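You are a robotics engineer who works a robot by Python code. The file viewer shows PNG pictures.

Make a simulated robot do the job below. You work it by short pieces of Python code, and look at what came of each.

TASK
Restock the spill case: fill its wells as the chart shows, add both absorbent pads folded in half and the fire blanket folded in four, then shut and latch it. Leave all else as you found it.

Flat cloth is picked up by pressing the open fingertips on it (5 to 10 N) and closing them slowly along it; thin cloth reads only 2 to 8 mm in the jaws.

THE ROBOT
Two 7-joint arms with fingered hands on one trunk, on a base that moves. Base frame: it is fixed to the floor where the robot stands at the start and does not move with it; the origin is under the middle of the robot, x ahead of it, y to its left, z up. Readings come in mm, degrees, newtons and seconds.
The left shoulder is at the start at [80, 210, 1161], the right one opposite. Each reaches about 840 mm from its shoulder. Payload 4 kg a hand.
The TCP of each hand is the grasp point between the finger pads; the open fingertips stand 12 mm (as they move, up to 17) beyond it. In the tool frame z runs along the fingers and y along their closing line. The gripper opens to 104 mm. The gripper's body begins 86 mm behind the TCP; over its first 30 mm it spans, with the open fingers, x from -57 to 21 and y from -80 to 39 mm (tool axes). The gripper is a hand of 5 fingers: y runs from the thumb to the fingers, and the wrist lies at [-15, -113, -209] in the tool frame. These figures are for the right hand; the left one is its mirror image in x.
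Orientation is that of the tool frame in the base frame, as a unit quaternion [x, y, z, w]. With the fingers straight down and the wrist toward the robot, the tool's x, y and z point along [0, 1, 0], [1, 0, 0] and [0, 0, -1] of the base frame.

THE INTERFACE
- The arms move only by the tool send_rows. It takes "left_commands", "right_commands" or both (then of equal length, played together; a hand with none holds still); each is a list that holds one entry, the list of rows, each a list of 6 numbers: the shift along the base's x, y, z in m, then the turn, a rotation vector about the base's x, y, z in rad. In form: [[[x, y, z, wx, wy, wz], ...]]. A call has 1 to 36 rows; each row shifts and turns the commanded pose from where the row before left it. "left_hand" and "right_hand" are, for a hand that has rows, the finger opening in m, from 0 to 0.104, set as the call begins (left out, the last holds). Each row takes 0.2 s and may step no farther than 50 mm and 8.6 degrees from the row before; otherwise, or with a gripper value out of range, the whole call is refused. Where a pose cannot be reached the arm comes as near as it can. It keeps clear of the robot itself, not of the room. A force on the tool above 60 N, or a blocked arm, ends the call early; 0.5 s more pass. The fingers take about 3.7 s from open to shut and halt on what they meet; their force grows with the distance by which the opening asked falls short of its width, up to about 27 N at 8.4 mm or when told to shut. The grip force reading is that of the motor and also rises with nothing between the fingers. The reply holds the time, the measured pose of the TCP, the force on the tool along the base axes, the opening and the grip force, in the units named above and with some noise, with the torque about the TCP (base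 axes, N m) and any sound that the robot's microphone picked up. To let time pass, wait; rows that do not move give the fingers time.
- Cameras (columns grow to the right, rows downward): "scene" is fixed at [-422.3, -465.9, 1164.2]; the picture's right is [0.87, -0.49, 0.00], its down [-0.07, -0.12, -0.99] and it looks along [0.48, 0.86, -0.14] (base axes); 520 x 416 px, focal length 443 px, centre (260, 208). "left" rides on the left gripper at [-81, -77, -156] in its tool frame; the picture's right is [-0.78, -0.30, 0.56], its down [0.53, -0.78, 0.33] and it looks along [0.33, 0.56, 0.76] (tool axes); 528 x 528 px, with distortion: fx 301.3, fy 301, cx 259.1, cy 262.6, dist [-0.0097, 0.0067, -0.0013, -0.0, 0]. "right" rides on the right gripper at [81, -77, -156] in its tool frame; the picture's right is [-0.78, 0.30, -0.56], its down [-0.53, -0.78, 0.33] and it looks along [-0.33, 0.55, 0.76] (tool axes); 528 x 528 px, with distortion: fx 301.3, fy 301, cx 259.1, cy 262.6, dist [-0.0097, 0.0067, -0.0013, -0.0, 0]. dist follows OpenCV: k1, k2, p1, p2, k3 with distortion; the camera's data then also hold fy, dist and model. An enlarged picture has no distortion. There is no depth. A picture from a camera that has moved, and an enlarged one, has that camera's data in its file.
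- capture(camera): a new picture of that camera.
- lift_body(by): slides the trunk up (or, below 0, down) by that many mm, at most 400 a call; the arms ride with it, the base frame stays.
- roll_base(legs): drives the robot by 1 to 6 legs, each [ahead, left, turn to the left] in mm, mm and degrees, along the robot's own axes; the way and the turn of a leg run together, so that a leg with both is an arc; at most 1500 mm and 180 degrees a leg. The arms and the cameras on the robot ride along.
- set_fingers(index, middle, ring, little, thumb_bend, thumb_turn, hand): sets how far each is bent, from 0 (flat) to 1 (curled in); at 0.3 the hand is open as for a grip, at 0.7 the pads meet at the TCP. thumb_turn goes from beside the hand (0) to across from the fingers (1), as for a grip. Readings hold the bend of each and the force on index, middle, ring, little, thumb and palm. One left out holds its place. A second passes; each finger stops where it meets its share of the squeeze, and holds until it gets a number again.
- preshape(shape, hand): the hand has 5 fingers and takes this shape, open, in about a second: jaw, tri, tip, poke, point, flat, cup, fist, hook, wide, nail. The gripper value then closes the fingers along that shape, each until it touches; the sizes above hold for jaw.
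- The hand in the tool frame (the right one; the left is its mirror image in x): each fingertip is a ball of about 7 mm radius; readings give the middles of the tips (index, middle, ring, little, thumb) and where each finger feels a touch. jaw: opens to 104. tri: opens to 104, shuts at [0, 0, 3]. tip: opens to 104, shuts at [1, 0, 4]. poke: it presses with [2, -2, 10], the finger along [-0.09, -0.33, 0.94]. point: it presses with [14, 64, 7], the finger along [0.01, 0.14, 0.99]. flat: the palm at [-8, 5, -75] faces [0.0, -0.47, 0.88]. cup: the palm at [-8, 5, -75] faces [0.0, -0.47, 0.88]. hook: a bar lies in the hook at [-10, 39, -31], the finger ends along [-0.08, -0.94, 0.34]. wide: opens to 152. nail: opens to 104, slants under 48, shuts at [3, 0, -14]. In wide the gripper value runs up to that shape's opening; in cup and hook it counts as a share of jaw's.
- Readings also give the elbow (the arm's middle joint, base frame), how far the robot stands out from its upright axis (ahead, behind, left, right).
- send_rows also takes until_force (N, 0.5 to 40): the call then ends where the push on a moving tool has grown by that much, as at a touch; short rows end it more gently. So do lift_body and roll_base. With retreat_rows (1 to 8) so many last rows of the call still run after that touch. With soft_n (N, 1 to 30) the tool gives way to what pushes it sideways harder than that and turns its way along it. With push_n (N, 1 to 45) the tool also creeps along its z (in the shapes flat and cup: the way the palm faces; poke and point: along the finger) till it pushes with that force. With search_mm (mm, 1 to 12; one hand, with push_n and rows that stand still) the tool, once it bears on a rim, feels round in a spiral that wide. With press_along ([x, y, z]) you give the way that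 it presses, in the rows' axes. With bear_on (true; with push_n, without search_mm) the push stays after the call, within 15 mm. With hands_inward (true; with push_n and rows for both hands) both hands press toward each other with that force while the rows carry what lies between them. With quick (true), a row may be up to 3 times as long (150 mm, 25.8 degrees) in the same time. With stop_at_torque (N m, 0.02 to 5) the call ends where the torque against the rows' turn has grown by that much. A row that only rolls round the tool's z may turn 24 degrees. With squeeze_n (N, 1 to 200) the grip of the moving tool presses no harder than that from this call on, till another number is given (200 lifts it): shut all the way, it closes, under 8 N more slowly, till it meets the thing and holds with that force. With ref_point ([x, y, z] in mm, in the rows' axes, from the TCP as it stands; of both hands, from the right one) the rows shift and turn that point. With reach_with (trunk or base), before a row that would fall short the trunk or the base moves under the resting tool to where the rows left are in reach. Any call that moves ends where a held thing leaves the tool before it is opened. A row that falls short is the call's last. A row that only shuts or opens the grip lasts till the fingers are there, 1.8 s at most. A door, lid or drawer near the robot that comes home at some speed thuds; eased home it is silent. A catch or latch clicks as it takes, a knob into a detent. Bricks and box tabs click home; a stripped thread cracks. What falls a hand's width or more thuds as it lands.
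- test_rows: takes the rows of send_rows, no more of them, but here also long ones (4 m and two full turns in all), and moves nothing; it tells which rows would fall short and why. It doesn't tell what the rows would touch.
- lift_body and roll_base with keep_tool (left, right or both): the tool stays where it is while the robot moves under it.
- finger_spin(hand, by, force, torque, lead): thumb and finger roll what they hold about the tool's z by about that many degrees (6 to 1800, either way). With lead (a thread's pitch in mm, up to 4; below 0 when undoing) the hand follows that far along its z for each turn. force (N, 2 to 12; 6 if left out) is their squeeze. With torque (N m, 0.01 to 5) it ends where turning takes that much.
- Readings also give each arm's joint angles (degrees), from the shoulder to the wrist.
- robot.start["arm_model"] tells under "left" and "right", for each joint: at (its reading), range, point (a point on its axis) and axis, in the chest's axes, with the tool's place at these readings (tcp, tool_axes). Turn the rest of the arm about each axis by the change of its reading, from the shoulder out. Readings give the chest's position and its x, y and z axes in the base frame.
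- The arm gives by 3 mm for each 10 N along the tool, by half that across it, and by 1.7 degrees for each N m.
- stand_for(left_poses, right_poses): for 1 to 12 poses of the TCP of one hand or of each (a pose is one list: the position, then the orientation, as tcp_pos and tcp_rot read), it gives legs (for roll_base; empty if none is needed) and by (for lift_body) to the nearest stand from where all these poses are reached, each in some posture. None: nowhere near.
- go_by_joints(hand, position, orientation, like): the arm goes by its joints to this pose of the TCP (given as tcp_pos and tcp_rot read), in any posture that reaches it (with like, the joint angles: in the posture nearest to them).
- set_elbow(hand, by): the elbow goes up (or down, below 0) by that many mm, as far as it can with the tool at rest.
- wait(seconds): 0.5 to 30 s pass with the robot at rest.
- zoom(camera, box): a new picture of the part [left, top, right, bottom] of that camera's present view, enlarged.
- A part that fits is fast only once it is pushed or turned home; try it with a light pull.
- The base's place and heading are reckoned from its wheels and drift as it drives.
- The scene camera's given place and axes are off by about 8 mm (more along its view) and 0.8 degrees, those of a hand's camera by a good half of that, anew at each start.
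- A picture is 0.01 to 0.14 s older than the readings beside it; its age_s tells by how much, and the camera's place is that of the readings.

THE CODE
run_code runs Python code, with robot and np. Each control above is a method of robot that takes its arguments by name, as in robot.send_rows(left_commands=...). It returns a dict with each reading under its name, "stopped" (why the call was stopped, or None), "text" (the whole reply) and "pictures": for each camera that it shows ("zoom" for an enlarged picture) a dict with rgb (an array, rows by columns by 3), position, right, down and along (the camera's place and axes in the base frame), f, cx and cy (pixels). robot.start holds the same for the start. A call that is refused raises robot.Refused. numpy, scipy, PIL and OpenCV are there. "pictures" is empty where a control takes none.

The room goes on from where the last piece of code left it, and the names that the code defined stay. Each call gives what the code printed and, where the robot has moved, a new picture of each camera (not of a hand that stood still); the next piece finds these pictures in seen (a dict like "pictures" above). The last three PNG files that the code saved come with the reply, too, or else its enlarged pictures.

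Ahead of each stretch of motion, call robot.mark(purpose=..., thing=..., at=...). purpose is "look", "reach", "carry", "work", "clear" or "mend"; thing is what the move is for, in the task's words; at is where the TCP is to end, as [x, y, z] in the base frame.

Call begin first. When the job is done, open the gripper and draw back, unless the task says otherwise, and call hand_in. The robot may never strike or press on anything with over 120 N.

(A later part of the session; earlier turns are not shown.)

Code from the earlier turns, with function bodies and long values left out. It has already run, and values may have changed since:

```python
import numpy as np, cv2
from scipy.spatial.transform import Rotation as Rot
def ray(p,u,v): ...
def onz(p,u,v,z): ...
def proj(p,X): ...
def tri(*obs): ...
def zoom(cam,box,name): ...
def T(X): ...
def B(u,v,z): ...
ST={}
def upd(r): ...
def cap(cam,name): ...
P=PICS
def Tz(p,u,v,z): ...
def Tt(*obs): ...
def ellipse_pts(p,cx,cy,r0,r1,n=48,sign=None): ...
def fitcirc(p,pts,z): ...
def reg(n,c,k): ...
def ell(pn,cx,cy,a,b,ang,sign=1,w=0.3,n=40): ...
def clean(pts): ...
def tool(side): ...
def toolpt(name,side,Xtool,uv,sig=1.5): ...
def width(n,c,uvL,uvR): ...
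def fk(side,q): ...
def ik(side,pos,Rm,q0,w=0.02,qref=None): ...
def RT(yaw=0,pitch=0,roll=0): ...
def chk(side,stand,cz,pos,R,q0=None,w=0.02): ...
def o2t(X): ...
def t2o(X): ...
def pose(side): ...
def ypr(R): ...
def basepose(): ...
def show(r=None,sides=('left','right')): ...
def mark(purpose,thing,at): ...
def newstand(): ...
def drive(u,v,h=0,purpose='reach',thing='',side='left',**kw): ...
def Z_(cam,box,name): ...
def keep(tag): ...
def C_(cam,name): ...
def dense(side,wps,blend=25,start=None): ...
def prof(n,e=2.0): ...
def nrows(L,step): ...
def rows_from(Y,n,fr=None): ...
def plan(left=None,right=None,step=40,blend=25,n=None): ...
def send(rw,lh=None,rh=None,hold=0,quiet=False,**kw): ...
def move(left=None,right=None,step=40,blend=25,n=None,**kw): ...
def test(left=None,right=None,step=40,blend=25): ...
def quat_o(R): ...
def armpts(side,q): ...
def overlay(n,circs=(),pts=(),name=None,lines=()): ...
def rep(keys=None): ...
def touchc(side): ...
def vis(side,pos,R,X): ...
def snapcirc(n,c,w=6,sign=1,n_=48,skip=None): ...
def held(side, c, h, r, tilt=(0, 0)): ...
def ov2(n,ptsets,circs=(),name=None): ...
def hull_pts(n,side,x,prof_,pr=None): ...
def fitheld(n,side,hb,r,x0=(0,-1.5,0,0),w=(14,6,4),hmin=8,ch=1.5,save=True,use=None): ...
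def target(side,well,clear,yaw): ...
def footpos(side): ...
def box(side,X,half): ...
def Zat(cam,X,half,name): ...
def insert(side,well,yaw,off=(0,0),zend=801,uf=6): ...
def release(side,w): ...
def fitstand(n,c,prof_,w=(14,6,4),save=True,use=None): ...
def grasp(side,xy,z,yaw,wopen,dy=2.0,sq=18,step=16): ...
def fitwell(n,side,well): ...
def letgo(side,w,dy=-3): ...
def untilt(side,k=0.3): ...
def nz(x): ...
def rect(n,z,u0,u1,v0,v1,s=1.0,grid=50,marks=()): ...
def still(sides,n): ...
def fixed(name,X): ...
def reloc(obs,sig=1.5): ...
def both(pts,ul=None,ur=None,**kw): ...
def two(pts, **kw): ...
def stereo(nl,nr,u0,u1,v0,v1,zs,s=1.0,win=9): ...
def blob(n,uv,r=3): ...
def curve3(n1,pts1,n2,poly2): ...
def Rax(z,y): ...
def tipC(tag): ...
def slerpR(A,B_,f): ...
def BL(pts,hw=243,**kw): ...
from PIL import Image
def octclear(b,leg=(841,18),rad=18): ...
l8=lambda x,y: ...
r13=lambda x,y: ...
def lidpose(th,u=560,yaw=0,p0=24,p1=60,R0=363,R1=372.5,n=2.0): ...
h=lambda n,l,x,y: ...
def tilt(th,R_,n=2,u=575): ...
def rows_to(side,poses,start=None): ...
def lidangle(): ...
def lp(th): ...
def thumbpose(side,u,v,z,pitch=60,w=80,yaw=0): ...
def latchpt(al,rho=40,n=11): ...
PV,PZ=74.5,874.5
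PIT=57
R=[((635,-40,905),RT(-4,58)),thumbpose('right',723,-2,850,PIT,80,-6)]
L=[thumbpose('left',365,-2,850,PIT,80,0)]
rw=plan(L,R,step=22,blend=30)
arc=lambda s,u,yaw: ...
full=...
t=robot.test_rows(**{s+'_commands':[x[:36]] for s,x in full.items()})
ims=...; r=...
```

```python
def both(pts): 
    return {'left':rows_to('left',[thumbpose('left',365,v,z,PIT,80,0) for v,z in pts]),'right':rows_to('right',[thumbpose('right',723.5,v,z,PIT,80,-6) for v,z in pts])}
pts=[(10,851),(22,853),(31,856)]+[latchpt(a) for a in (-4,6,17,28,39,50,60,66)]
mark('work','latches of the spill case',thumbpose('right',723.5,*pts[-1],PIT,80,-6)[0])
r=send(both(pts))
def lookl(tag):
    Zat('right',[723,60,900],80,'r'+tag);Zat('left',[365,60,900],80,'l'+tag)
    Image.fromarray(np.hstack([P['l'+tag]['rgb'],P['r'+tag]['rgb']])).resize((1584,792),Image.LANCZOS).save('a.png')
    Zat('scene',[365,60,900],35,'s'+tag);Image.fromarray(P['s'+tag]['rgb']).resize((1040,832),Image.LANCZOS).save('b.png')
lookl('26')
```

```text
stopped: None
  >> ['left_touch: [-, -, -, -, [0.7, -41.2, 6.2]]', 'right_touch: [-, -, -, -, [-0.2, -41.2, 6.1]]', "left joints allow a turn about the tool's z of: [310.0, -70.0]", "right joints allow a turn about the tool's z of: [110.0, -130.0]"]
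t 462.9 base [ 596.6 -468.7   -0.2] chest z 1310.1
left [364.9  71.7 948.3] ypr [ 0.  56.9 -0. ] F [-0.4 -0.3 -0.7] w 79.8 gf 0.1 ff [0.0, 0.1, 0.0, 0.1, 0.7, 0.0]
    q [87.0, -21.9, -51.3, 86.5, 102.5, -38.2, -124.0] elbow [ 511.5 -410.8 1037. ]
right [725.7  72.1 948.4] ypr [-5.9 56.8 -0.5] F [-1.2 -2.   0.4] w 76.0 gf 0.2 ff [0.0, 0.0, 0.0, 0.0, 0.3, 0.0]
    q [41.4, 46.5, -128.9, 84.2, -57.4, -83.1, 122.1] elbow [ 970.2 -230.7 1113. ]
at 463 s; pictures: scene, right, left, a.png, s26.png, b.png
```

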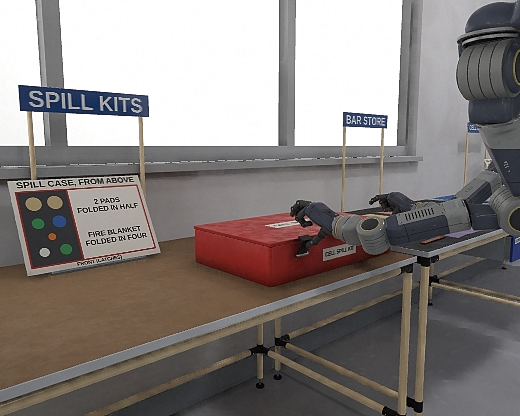

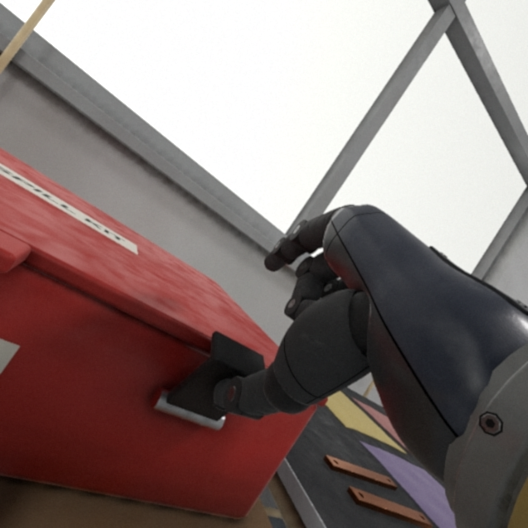

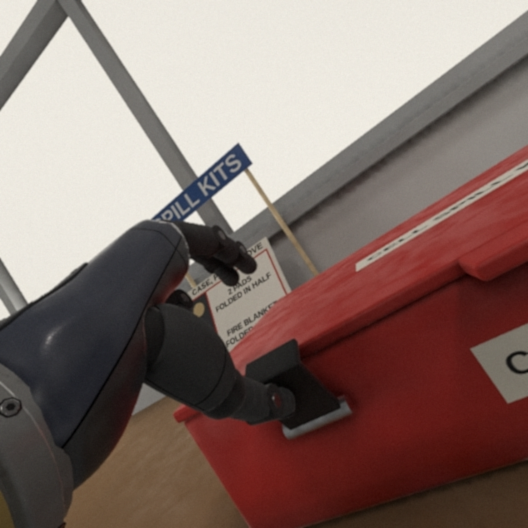

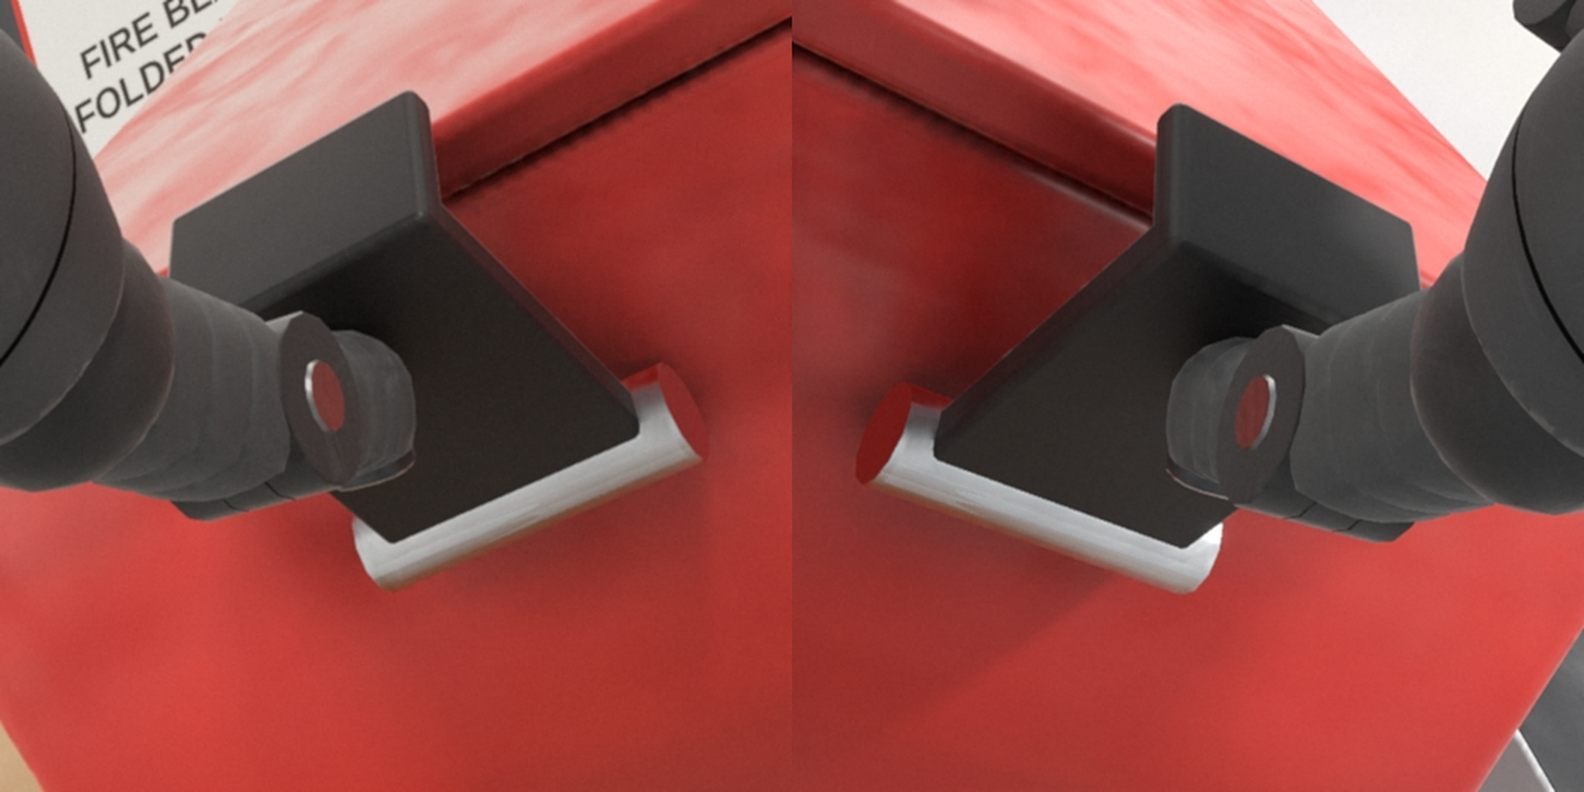

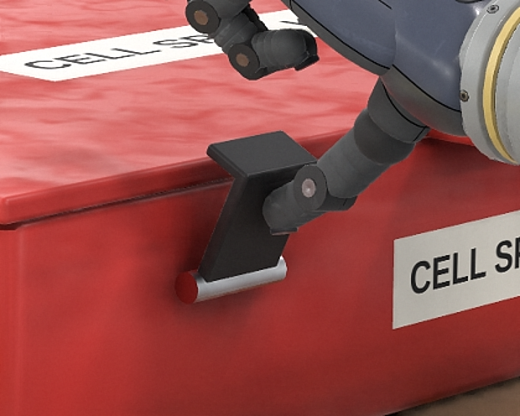

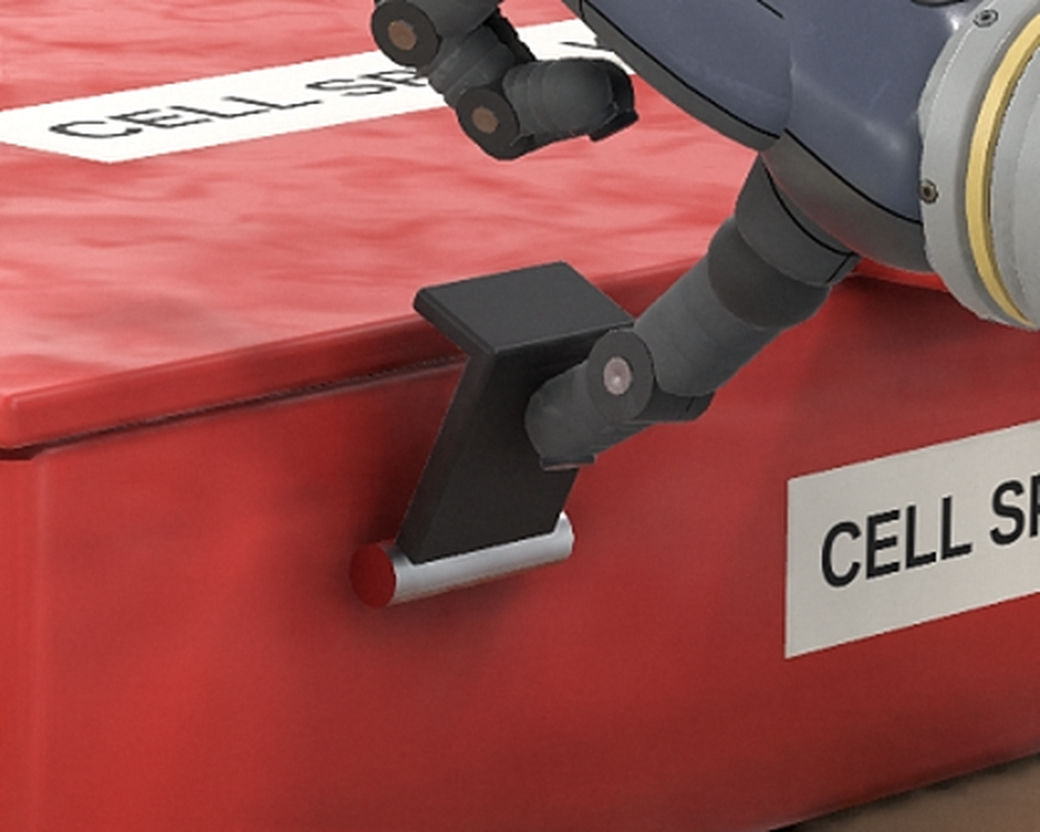

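```python
pts=[latchpt(a) for a in (71,76,80,84,87,90)]+[(65,914.5),(66.5,914.5),(68,914.5)]
mark('work','latches of the spill case',thumbpose('right',723.5,*pts[5],PIT,80,-6)[0])
r=send(both(pts),until_force=9)
for s in ('left','right'):
    p,R_=pose(s);print(s,'thumb',p+R_@np.array(ST[s+'_fingertips'][4]))
print([l for l in r['text'].split('\n') if 'sound' in l.lower() or 'click' in l.lower()])
lookl('27')
```

```text
stopped: None
  >> ['left_touch: [-, -, -, -, [-0.3, -46.7, 8.1]]', 'right_touch: [-, -, -, -, [0.7, -45.9, 7.5]]', "left joints allow a turn about the tool's z of: [310.0, -70.0]", "right joints allow a turn about the tool's z of: [120.0, -120.0]", 'heard: click, click']
t 465.2 base [ 596.6 -468.8   -0.2] chest z 1310.2
left [365.5  90.7 957. ] ypr [ 0.3 56.7 -0.3] F [-0.9 -4.3  3.3] w 81.3 gf 0.0 ff [0.0, 0.0, 0.0, 0.0, 5.3, 0.0]
    q [90.2, -18.5, -59.7, 85.4, 103.8, -32.6, -122.5] elbow [ 492.9 -406.4 1029. ]
right [726.3  90.6 955.9] ypr [-6.1 56.7  0.4] F [-1.1 -3.7  1.1] w 79.4 gf 0.1 ff [0.0, 0.1, 0.2, 0.1, 2.4, 0.1]
    q [40.2, 47.9, -125.9, 82.9, -56.2, -79.9, 122.6] elbow [ 970.6 -224.6 1118.1]
left thumb [365.8  65.9 913.5]
right thumb [723.8  66.5 912.2]
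['heard: click, click']
at 465 s; pictures: scene, right, left, a.png, s27.png, b.png
```

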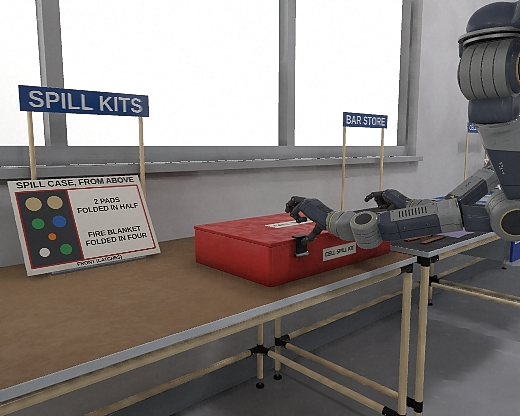

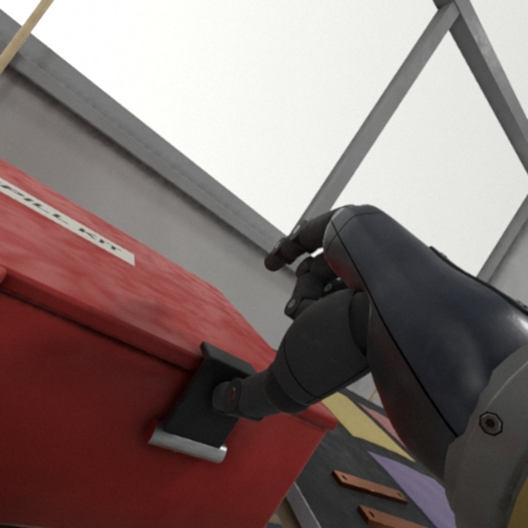

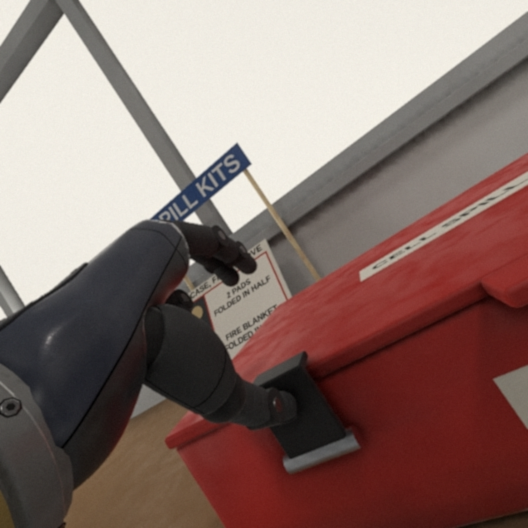

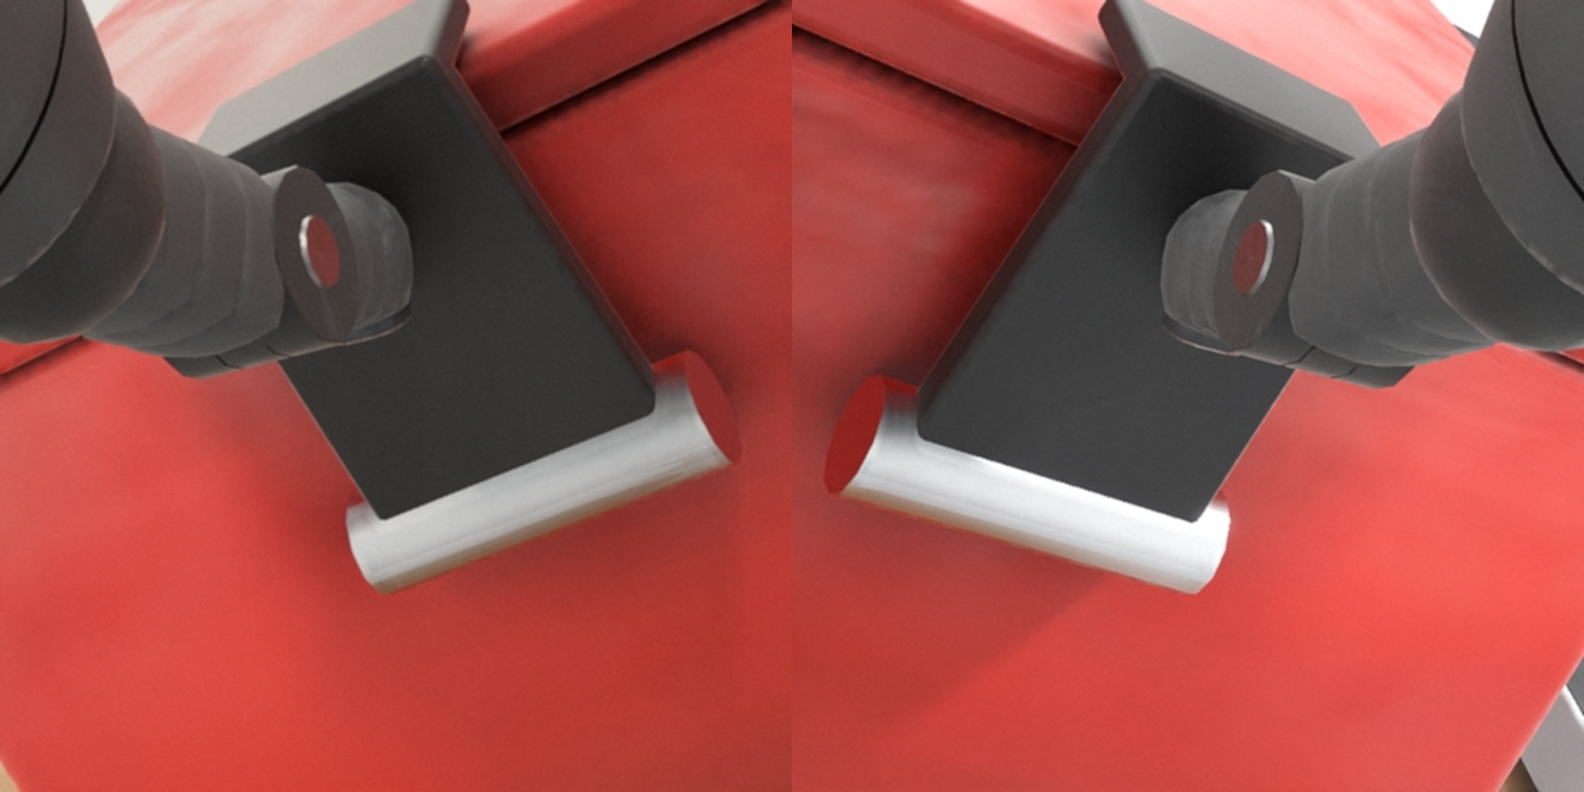

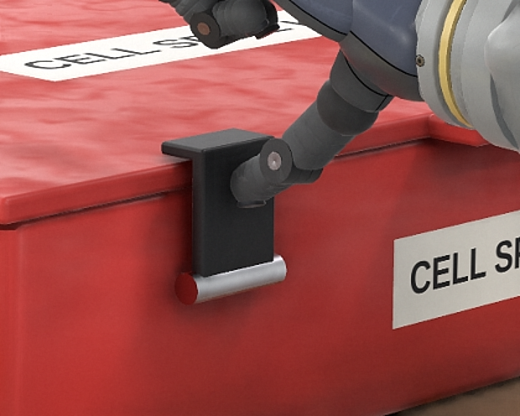

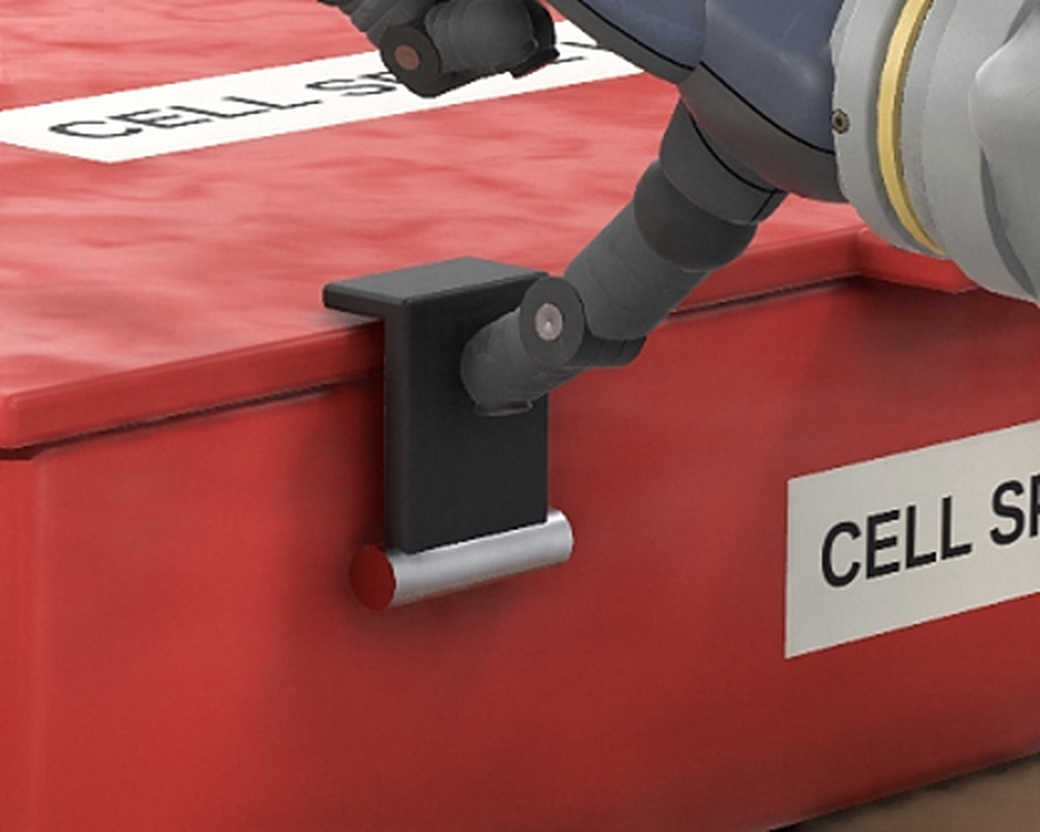

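```python
L=[((364,55,965),RT(0,55)),((345,0,1050),RT(-5,40))];R=[((725,55,965),RT(-6,55)),((745,0,1050),RT(-3,40))]
rw=plan(L,R,step=22,blend=20)
t=robot.test_rows(**{s+'_commands':[x[:36]] for s,x in rw.items()});print(len(rw['left']),t['text'][:300])
if 'every row' in t['text']:
    mark('clear','latches of the spill case',R[-1][0])
    r=send(rw,lh=88,rh=88)
    Zat('scene',[545,100,890],75,'s28');Zat('left',[365,75,900],50,'l28');Zat('right',[723,75,900],50,'r28')
    Image.fromarray(np.hstack([P['l28']['rgb'],P['r28']['rgb']])).resize((1584,792),Image.LANCZOS).save('a.png')
    Image.fromarray(P['s28']['rgb']).resize((1040,832),Image.LANCZOS).save('b.png')
```

```text
8 every row is in reach
left fingertips at the last pose, as now bent (base frame): [[265.0, 445.0, 1077.0], [248.0, 442.0, 1077.0], [243.0, 360.0, 1087.0], [233.0, 354.0, 1091.0], [267.0, 369.0, 1014.0]]
right fingertips at the last pose, as now bent (base frame): [[644.0, 534.0, 1077.0], [666.0, 465
stopped: None
  >> ["left joints allow a turn about the tool's z of: [300.0, -60.0]", "right joints allow a turn about the tool's z of: [80.0, -50.0]"]
t 467.6 base [ 596.6 -468.7   -0.2] chest z 1309.9
left [ 344.9    1.9 1049. ] ypr [-5.2 40.4  0.1] F [-0.4  0.5  0.8] w 86.3 gf 0.0 ff [0.1, 0.0, 0.0, 0.1, 0.0, 0.0]
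    q [76.5, -20.1, -40.8, 122.1, 47.0, -54.0, -59.1] elbow [ 499.7 -429.6 1034. ]
right [ 744.8    1.4 1049.6] ypr [-3.1 40.3  0. ] F [-1.4 -1.  -1.1] w 87.4 gf 0.0 ff [0.0, 0.1, 0.0, 0.0, 0.0, 0.0]
    q [56.5, 62.0, -127.8, 123.5, -33.4, -82.1, 99.6] elbow [1043.8 -254.3 1180. ]
at 468 s; pictures: scene, right, left, r28.png, a.png, b.png
```

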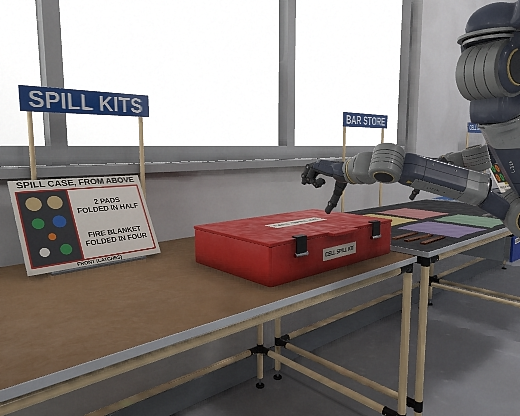

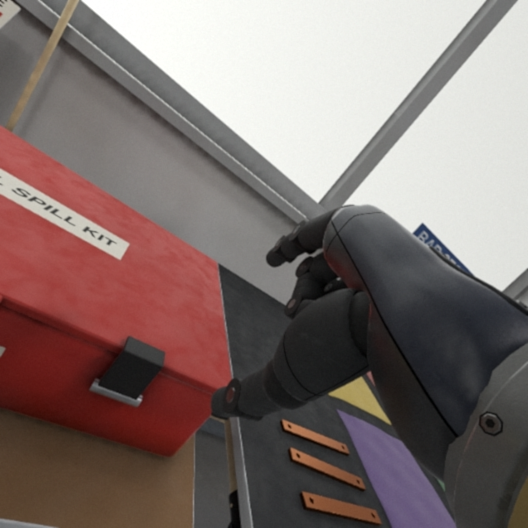

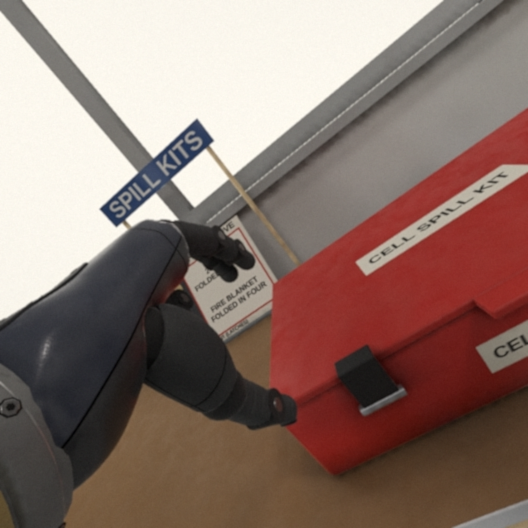

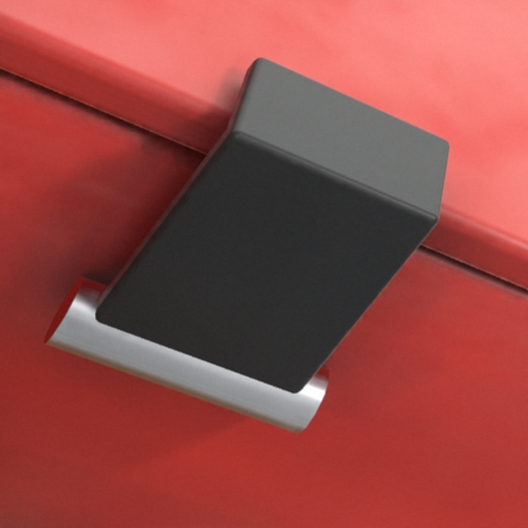

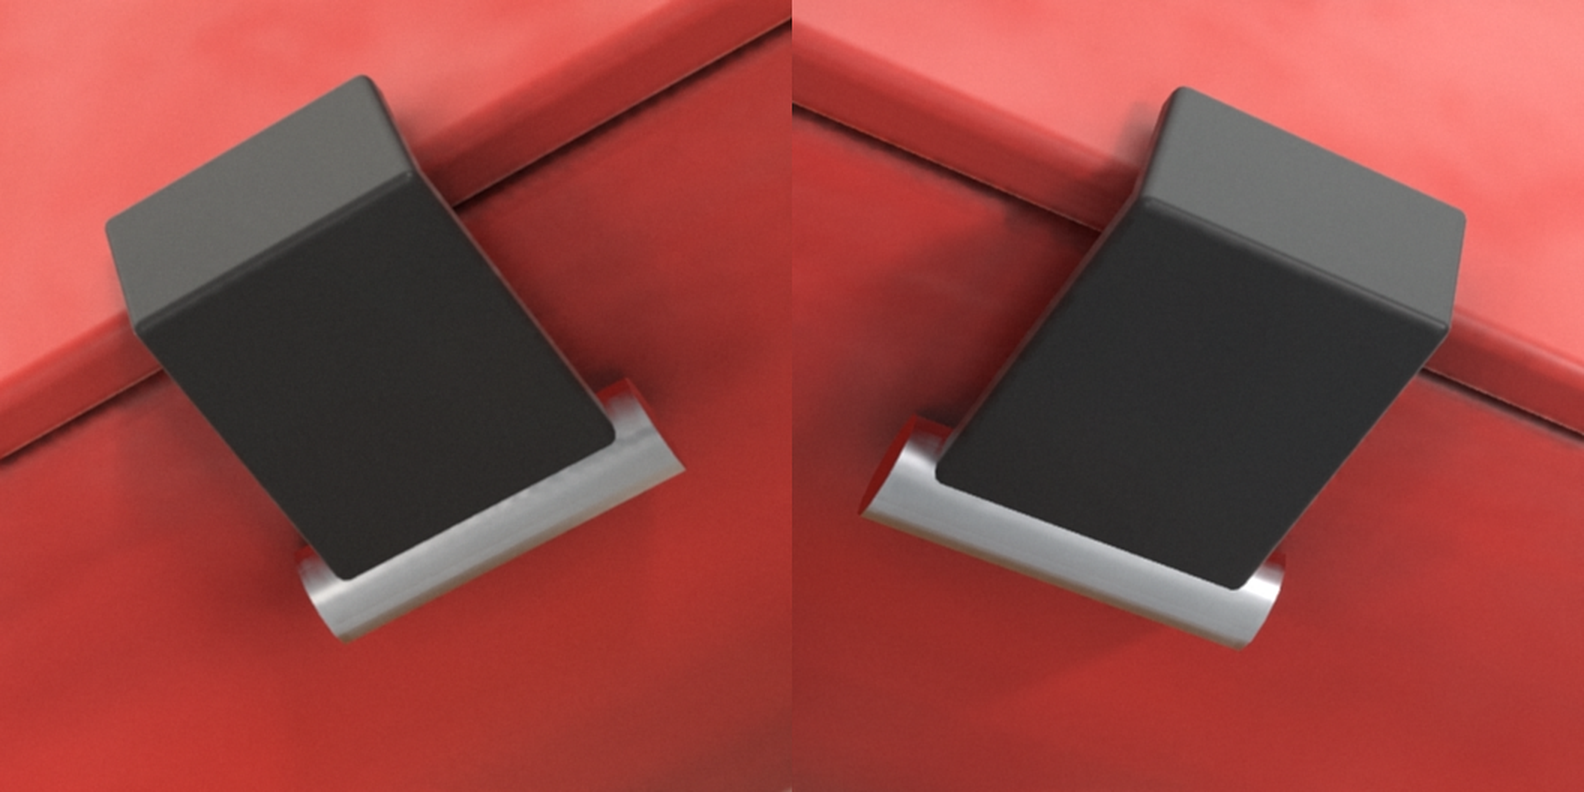

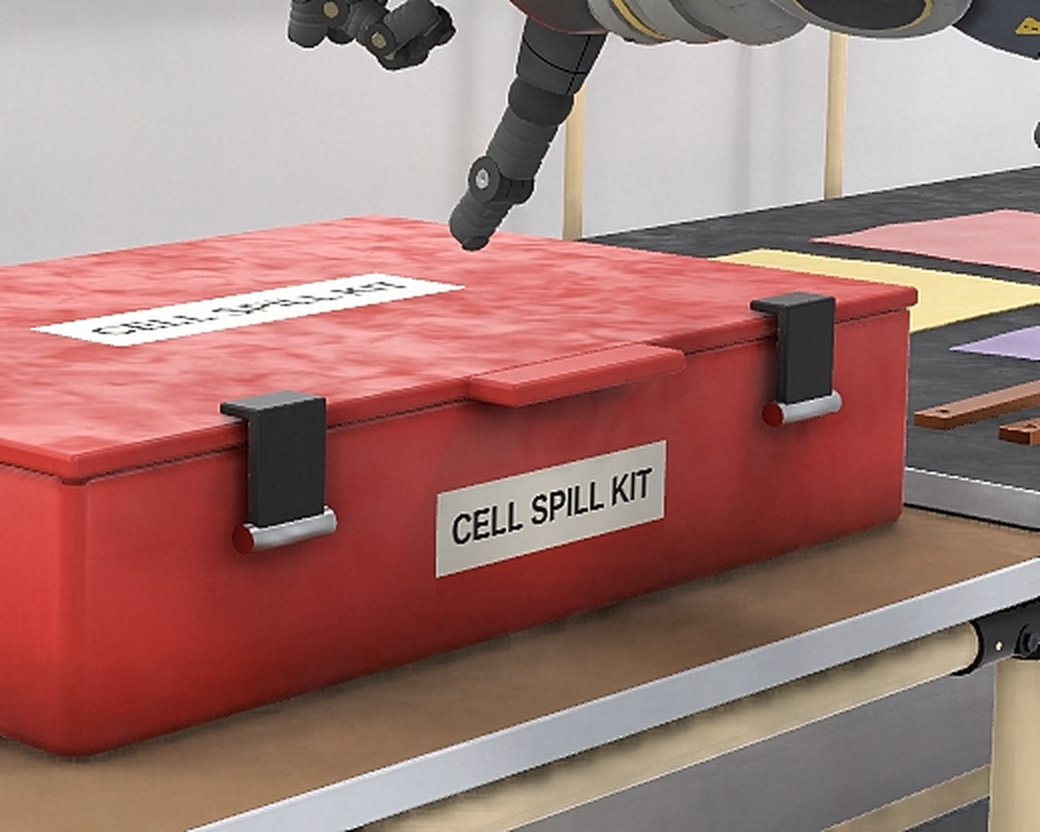

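```python
C_('scene','scene_end')
Image.fromarray(np.hstack([robot.start['pictures']['scene']['rgb'],P['scene_end']['rgb']])).resize((1872,749),Image.LANCZOS).save('a.png')
```

```text
at 468 s; pictures: scene_end.png, a.png
```

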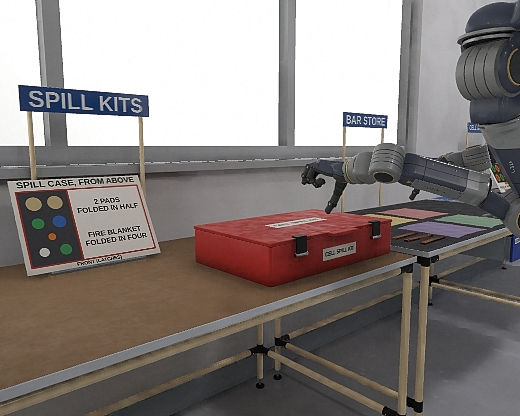

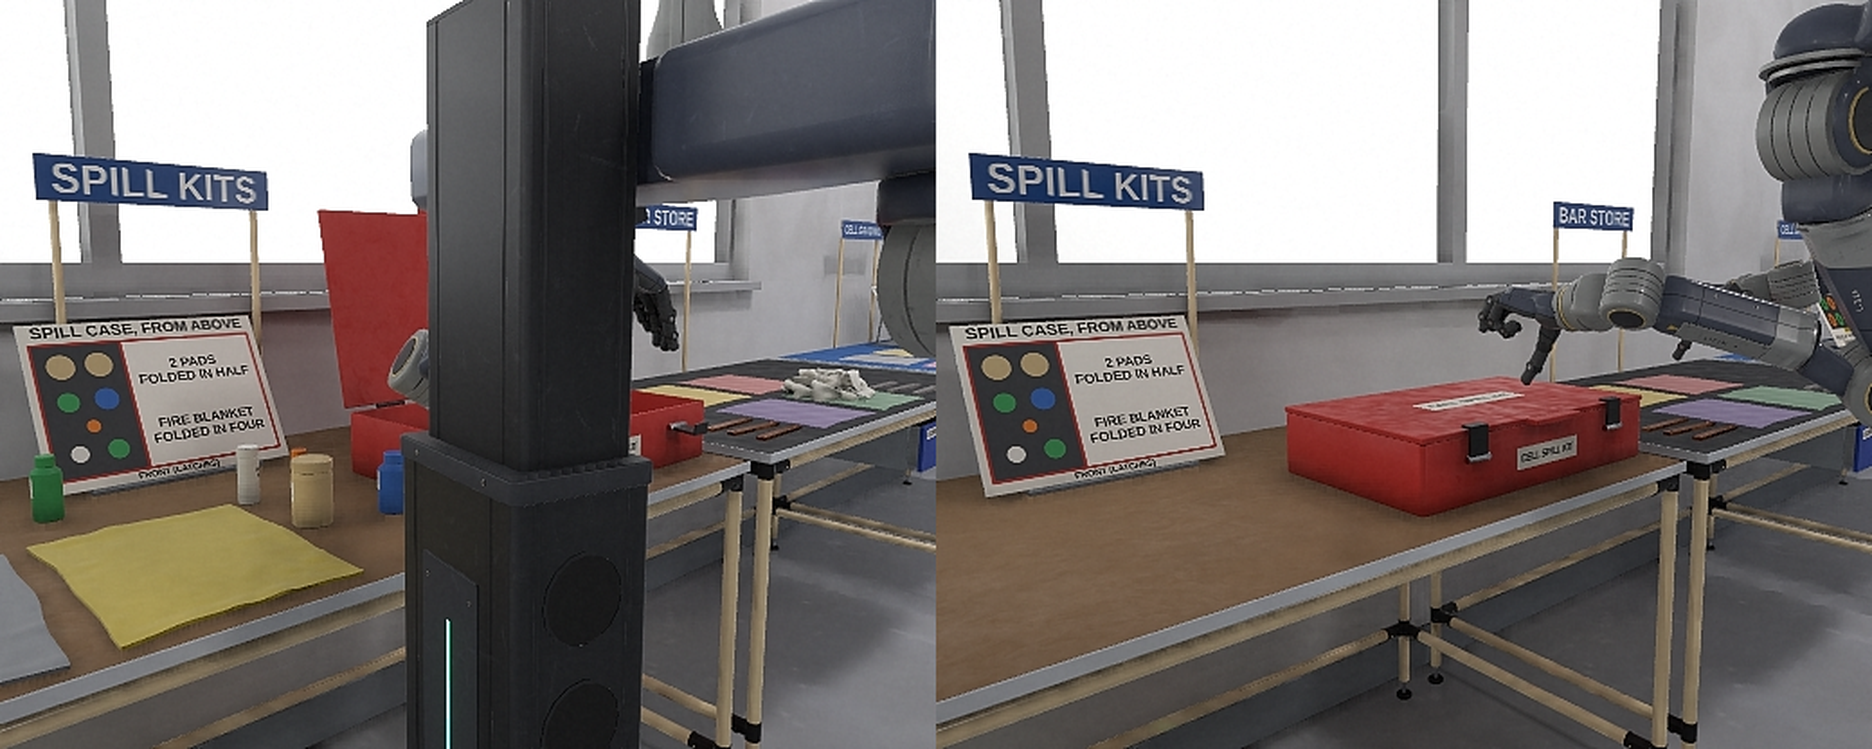

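Request:
hand_in()

```text
Handed in.
```

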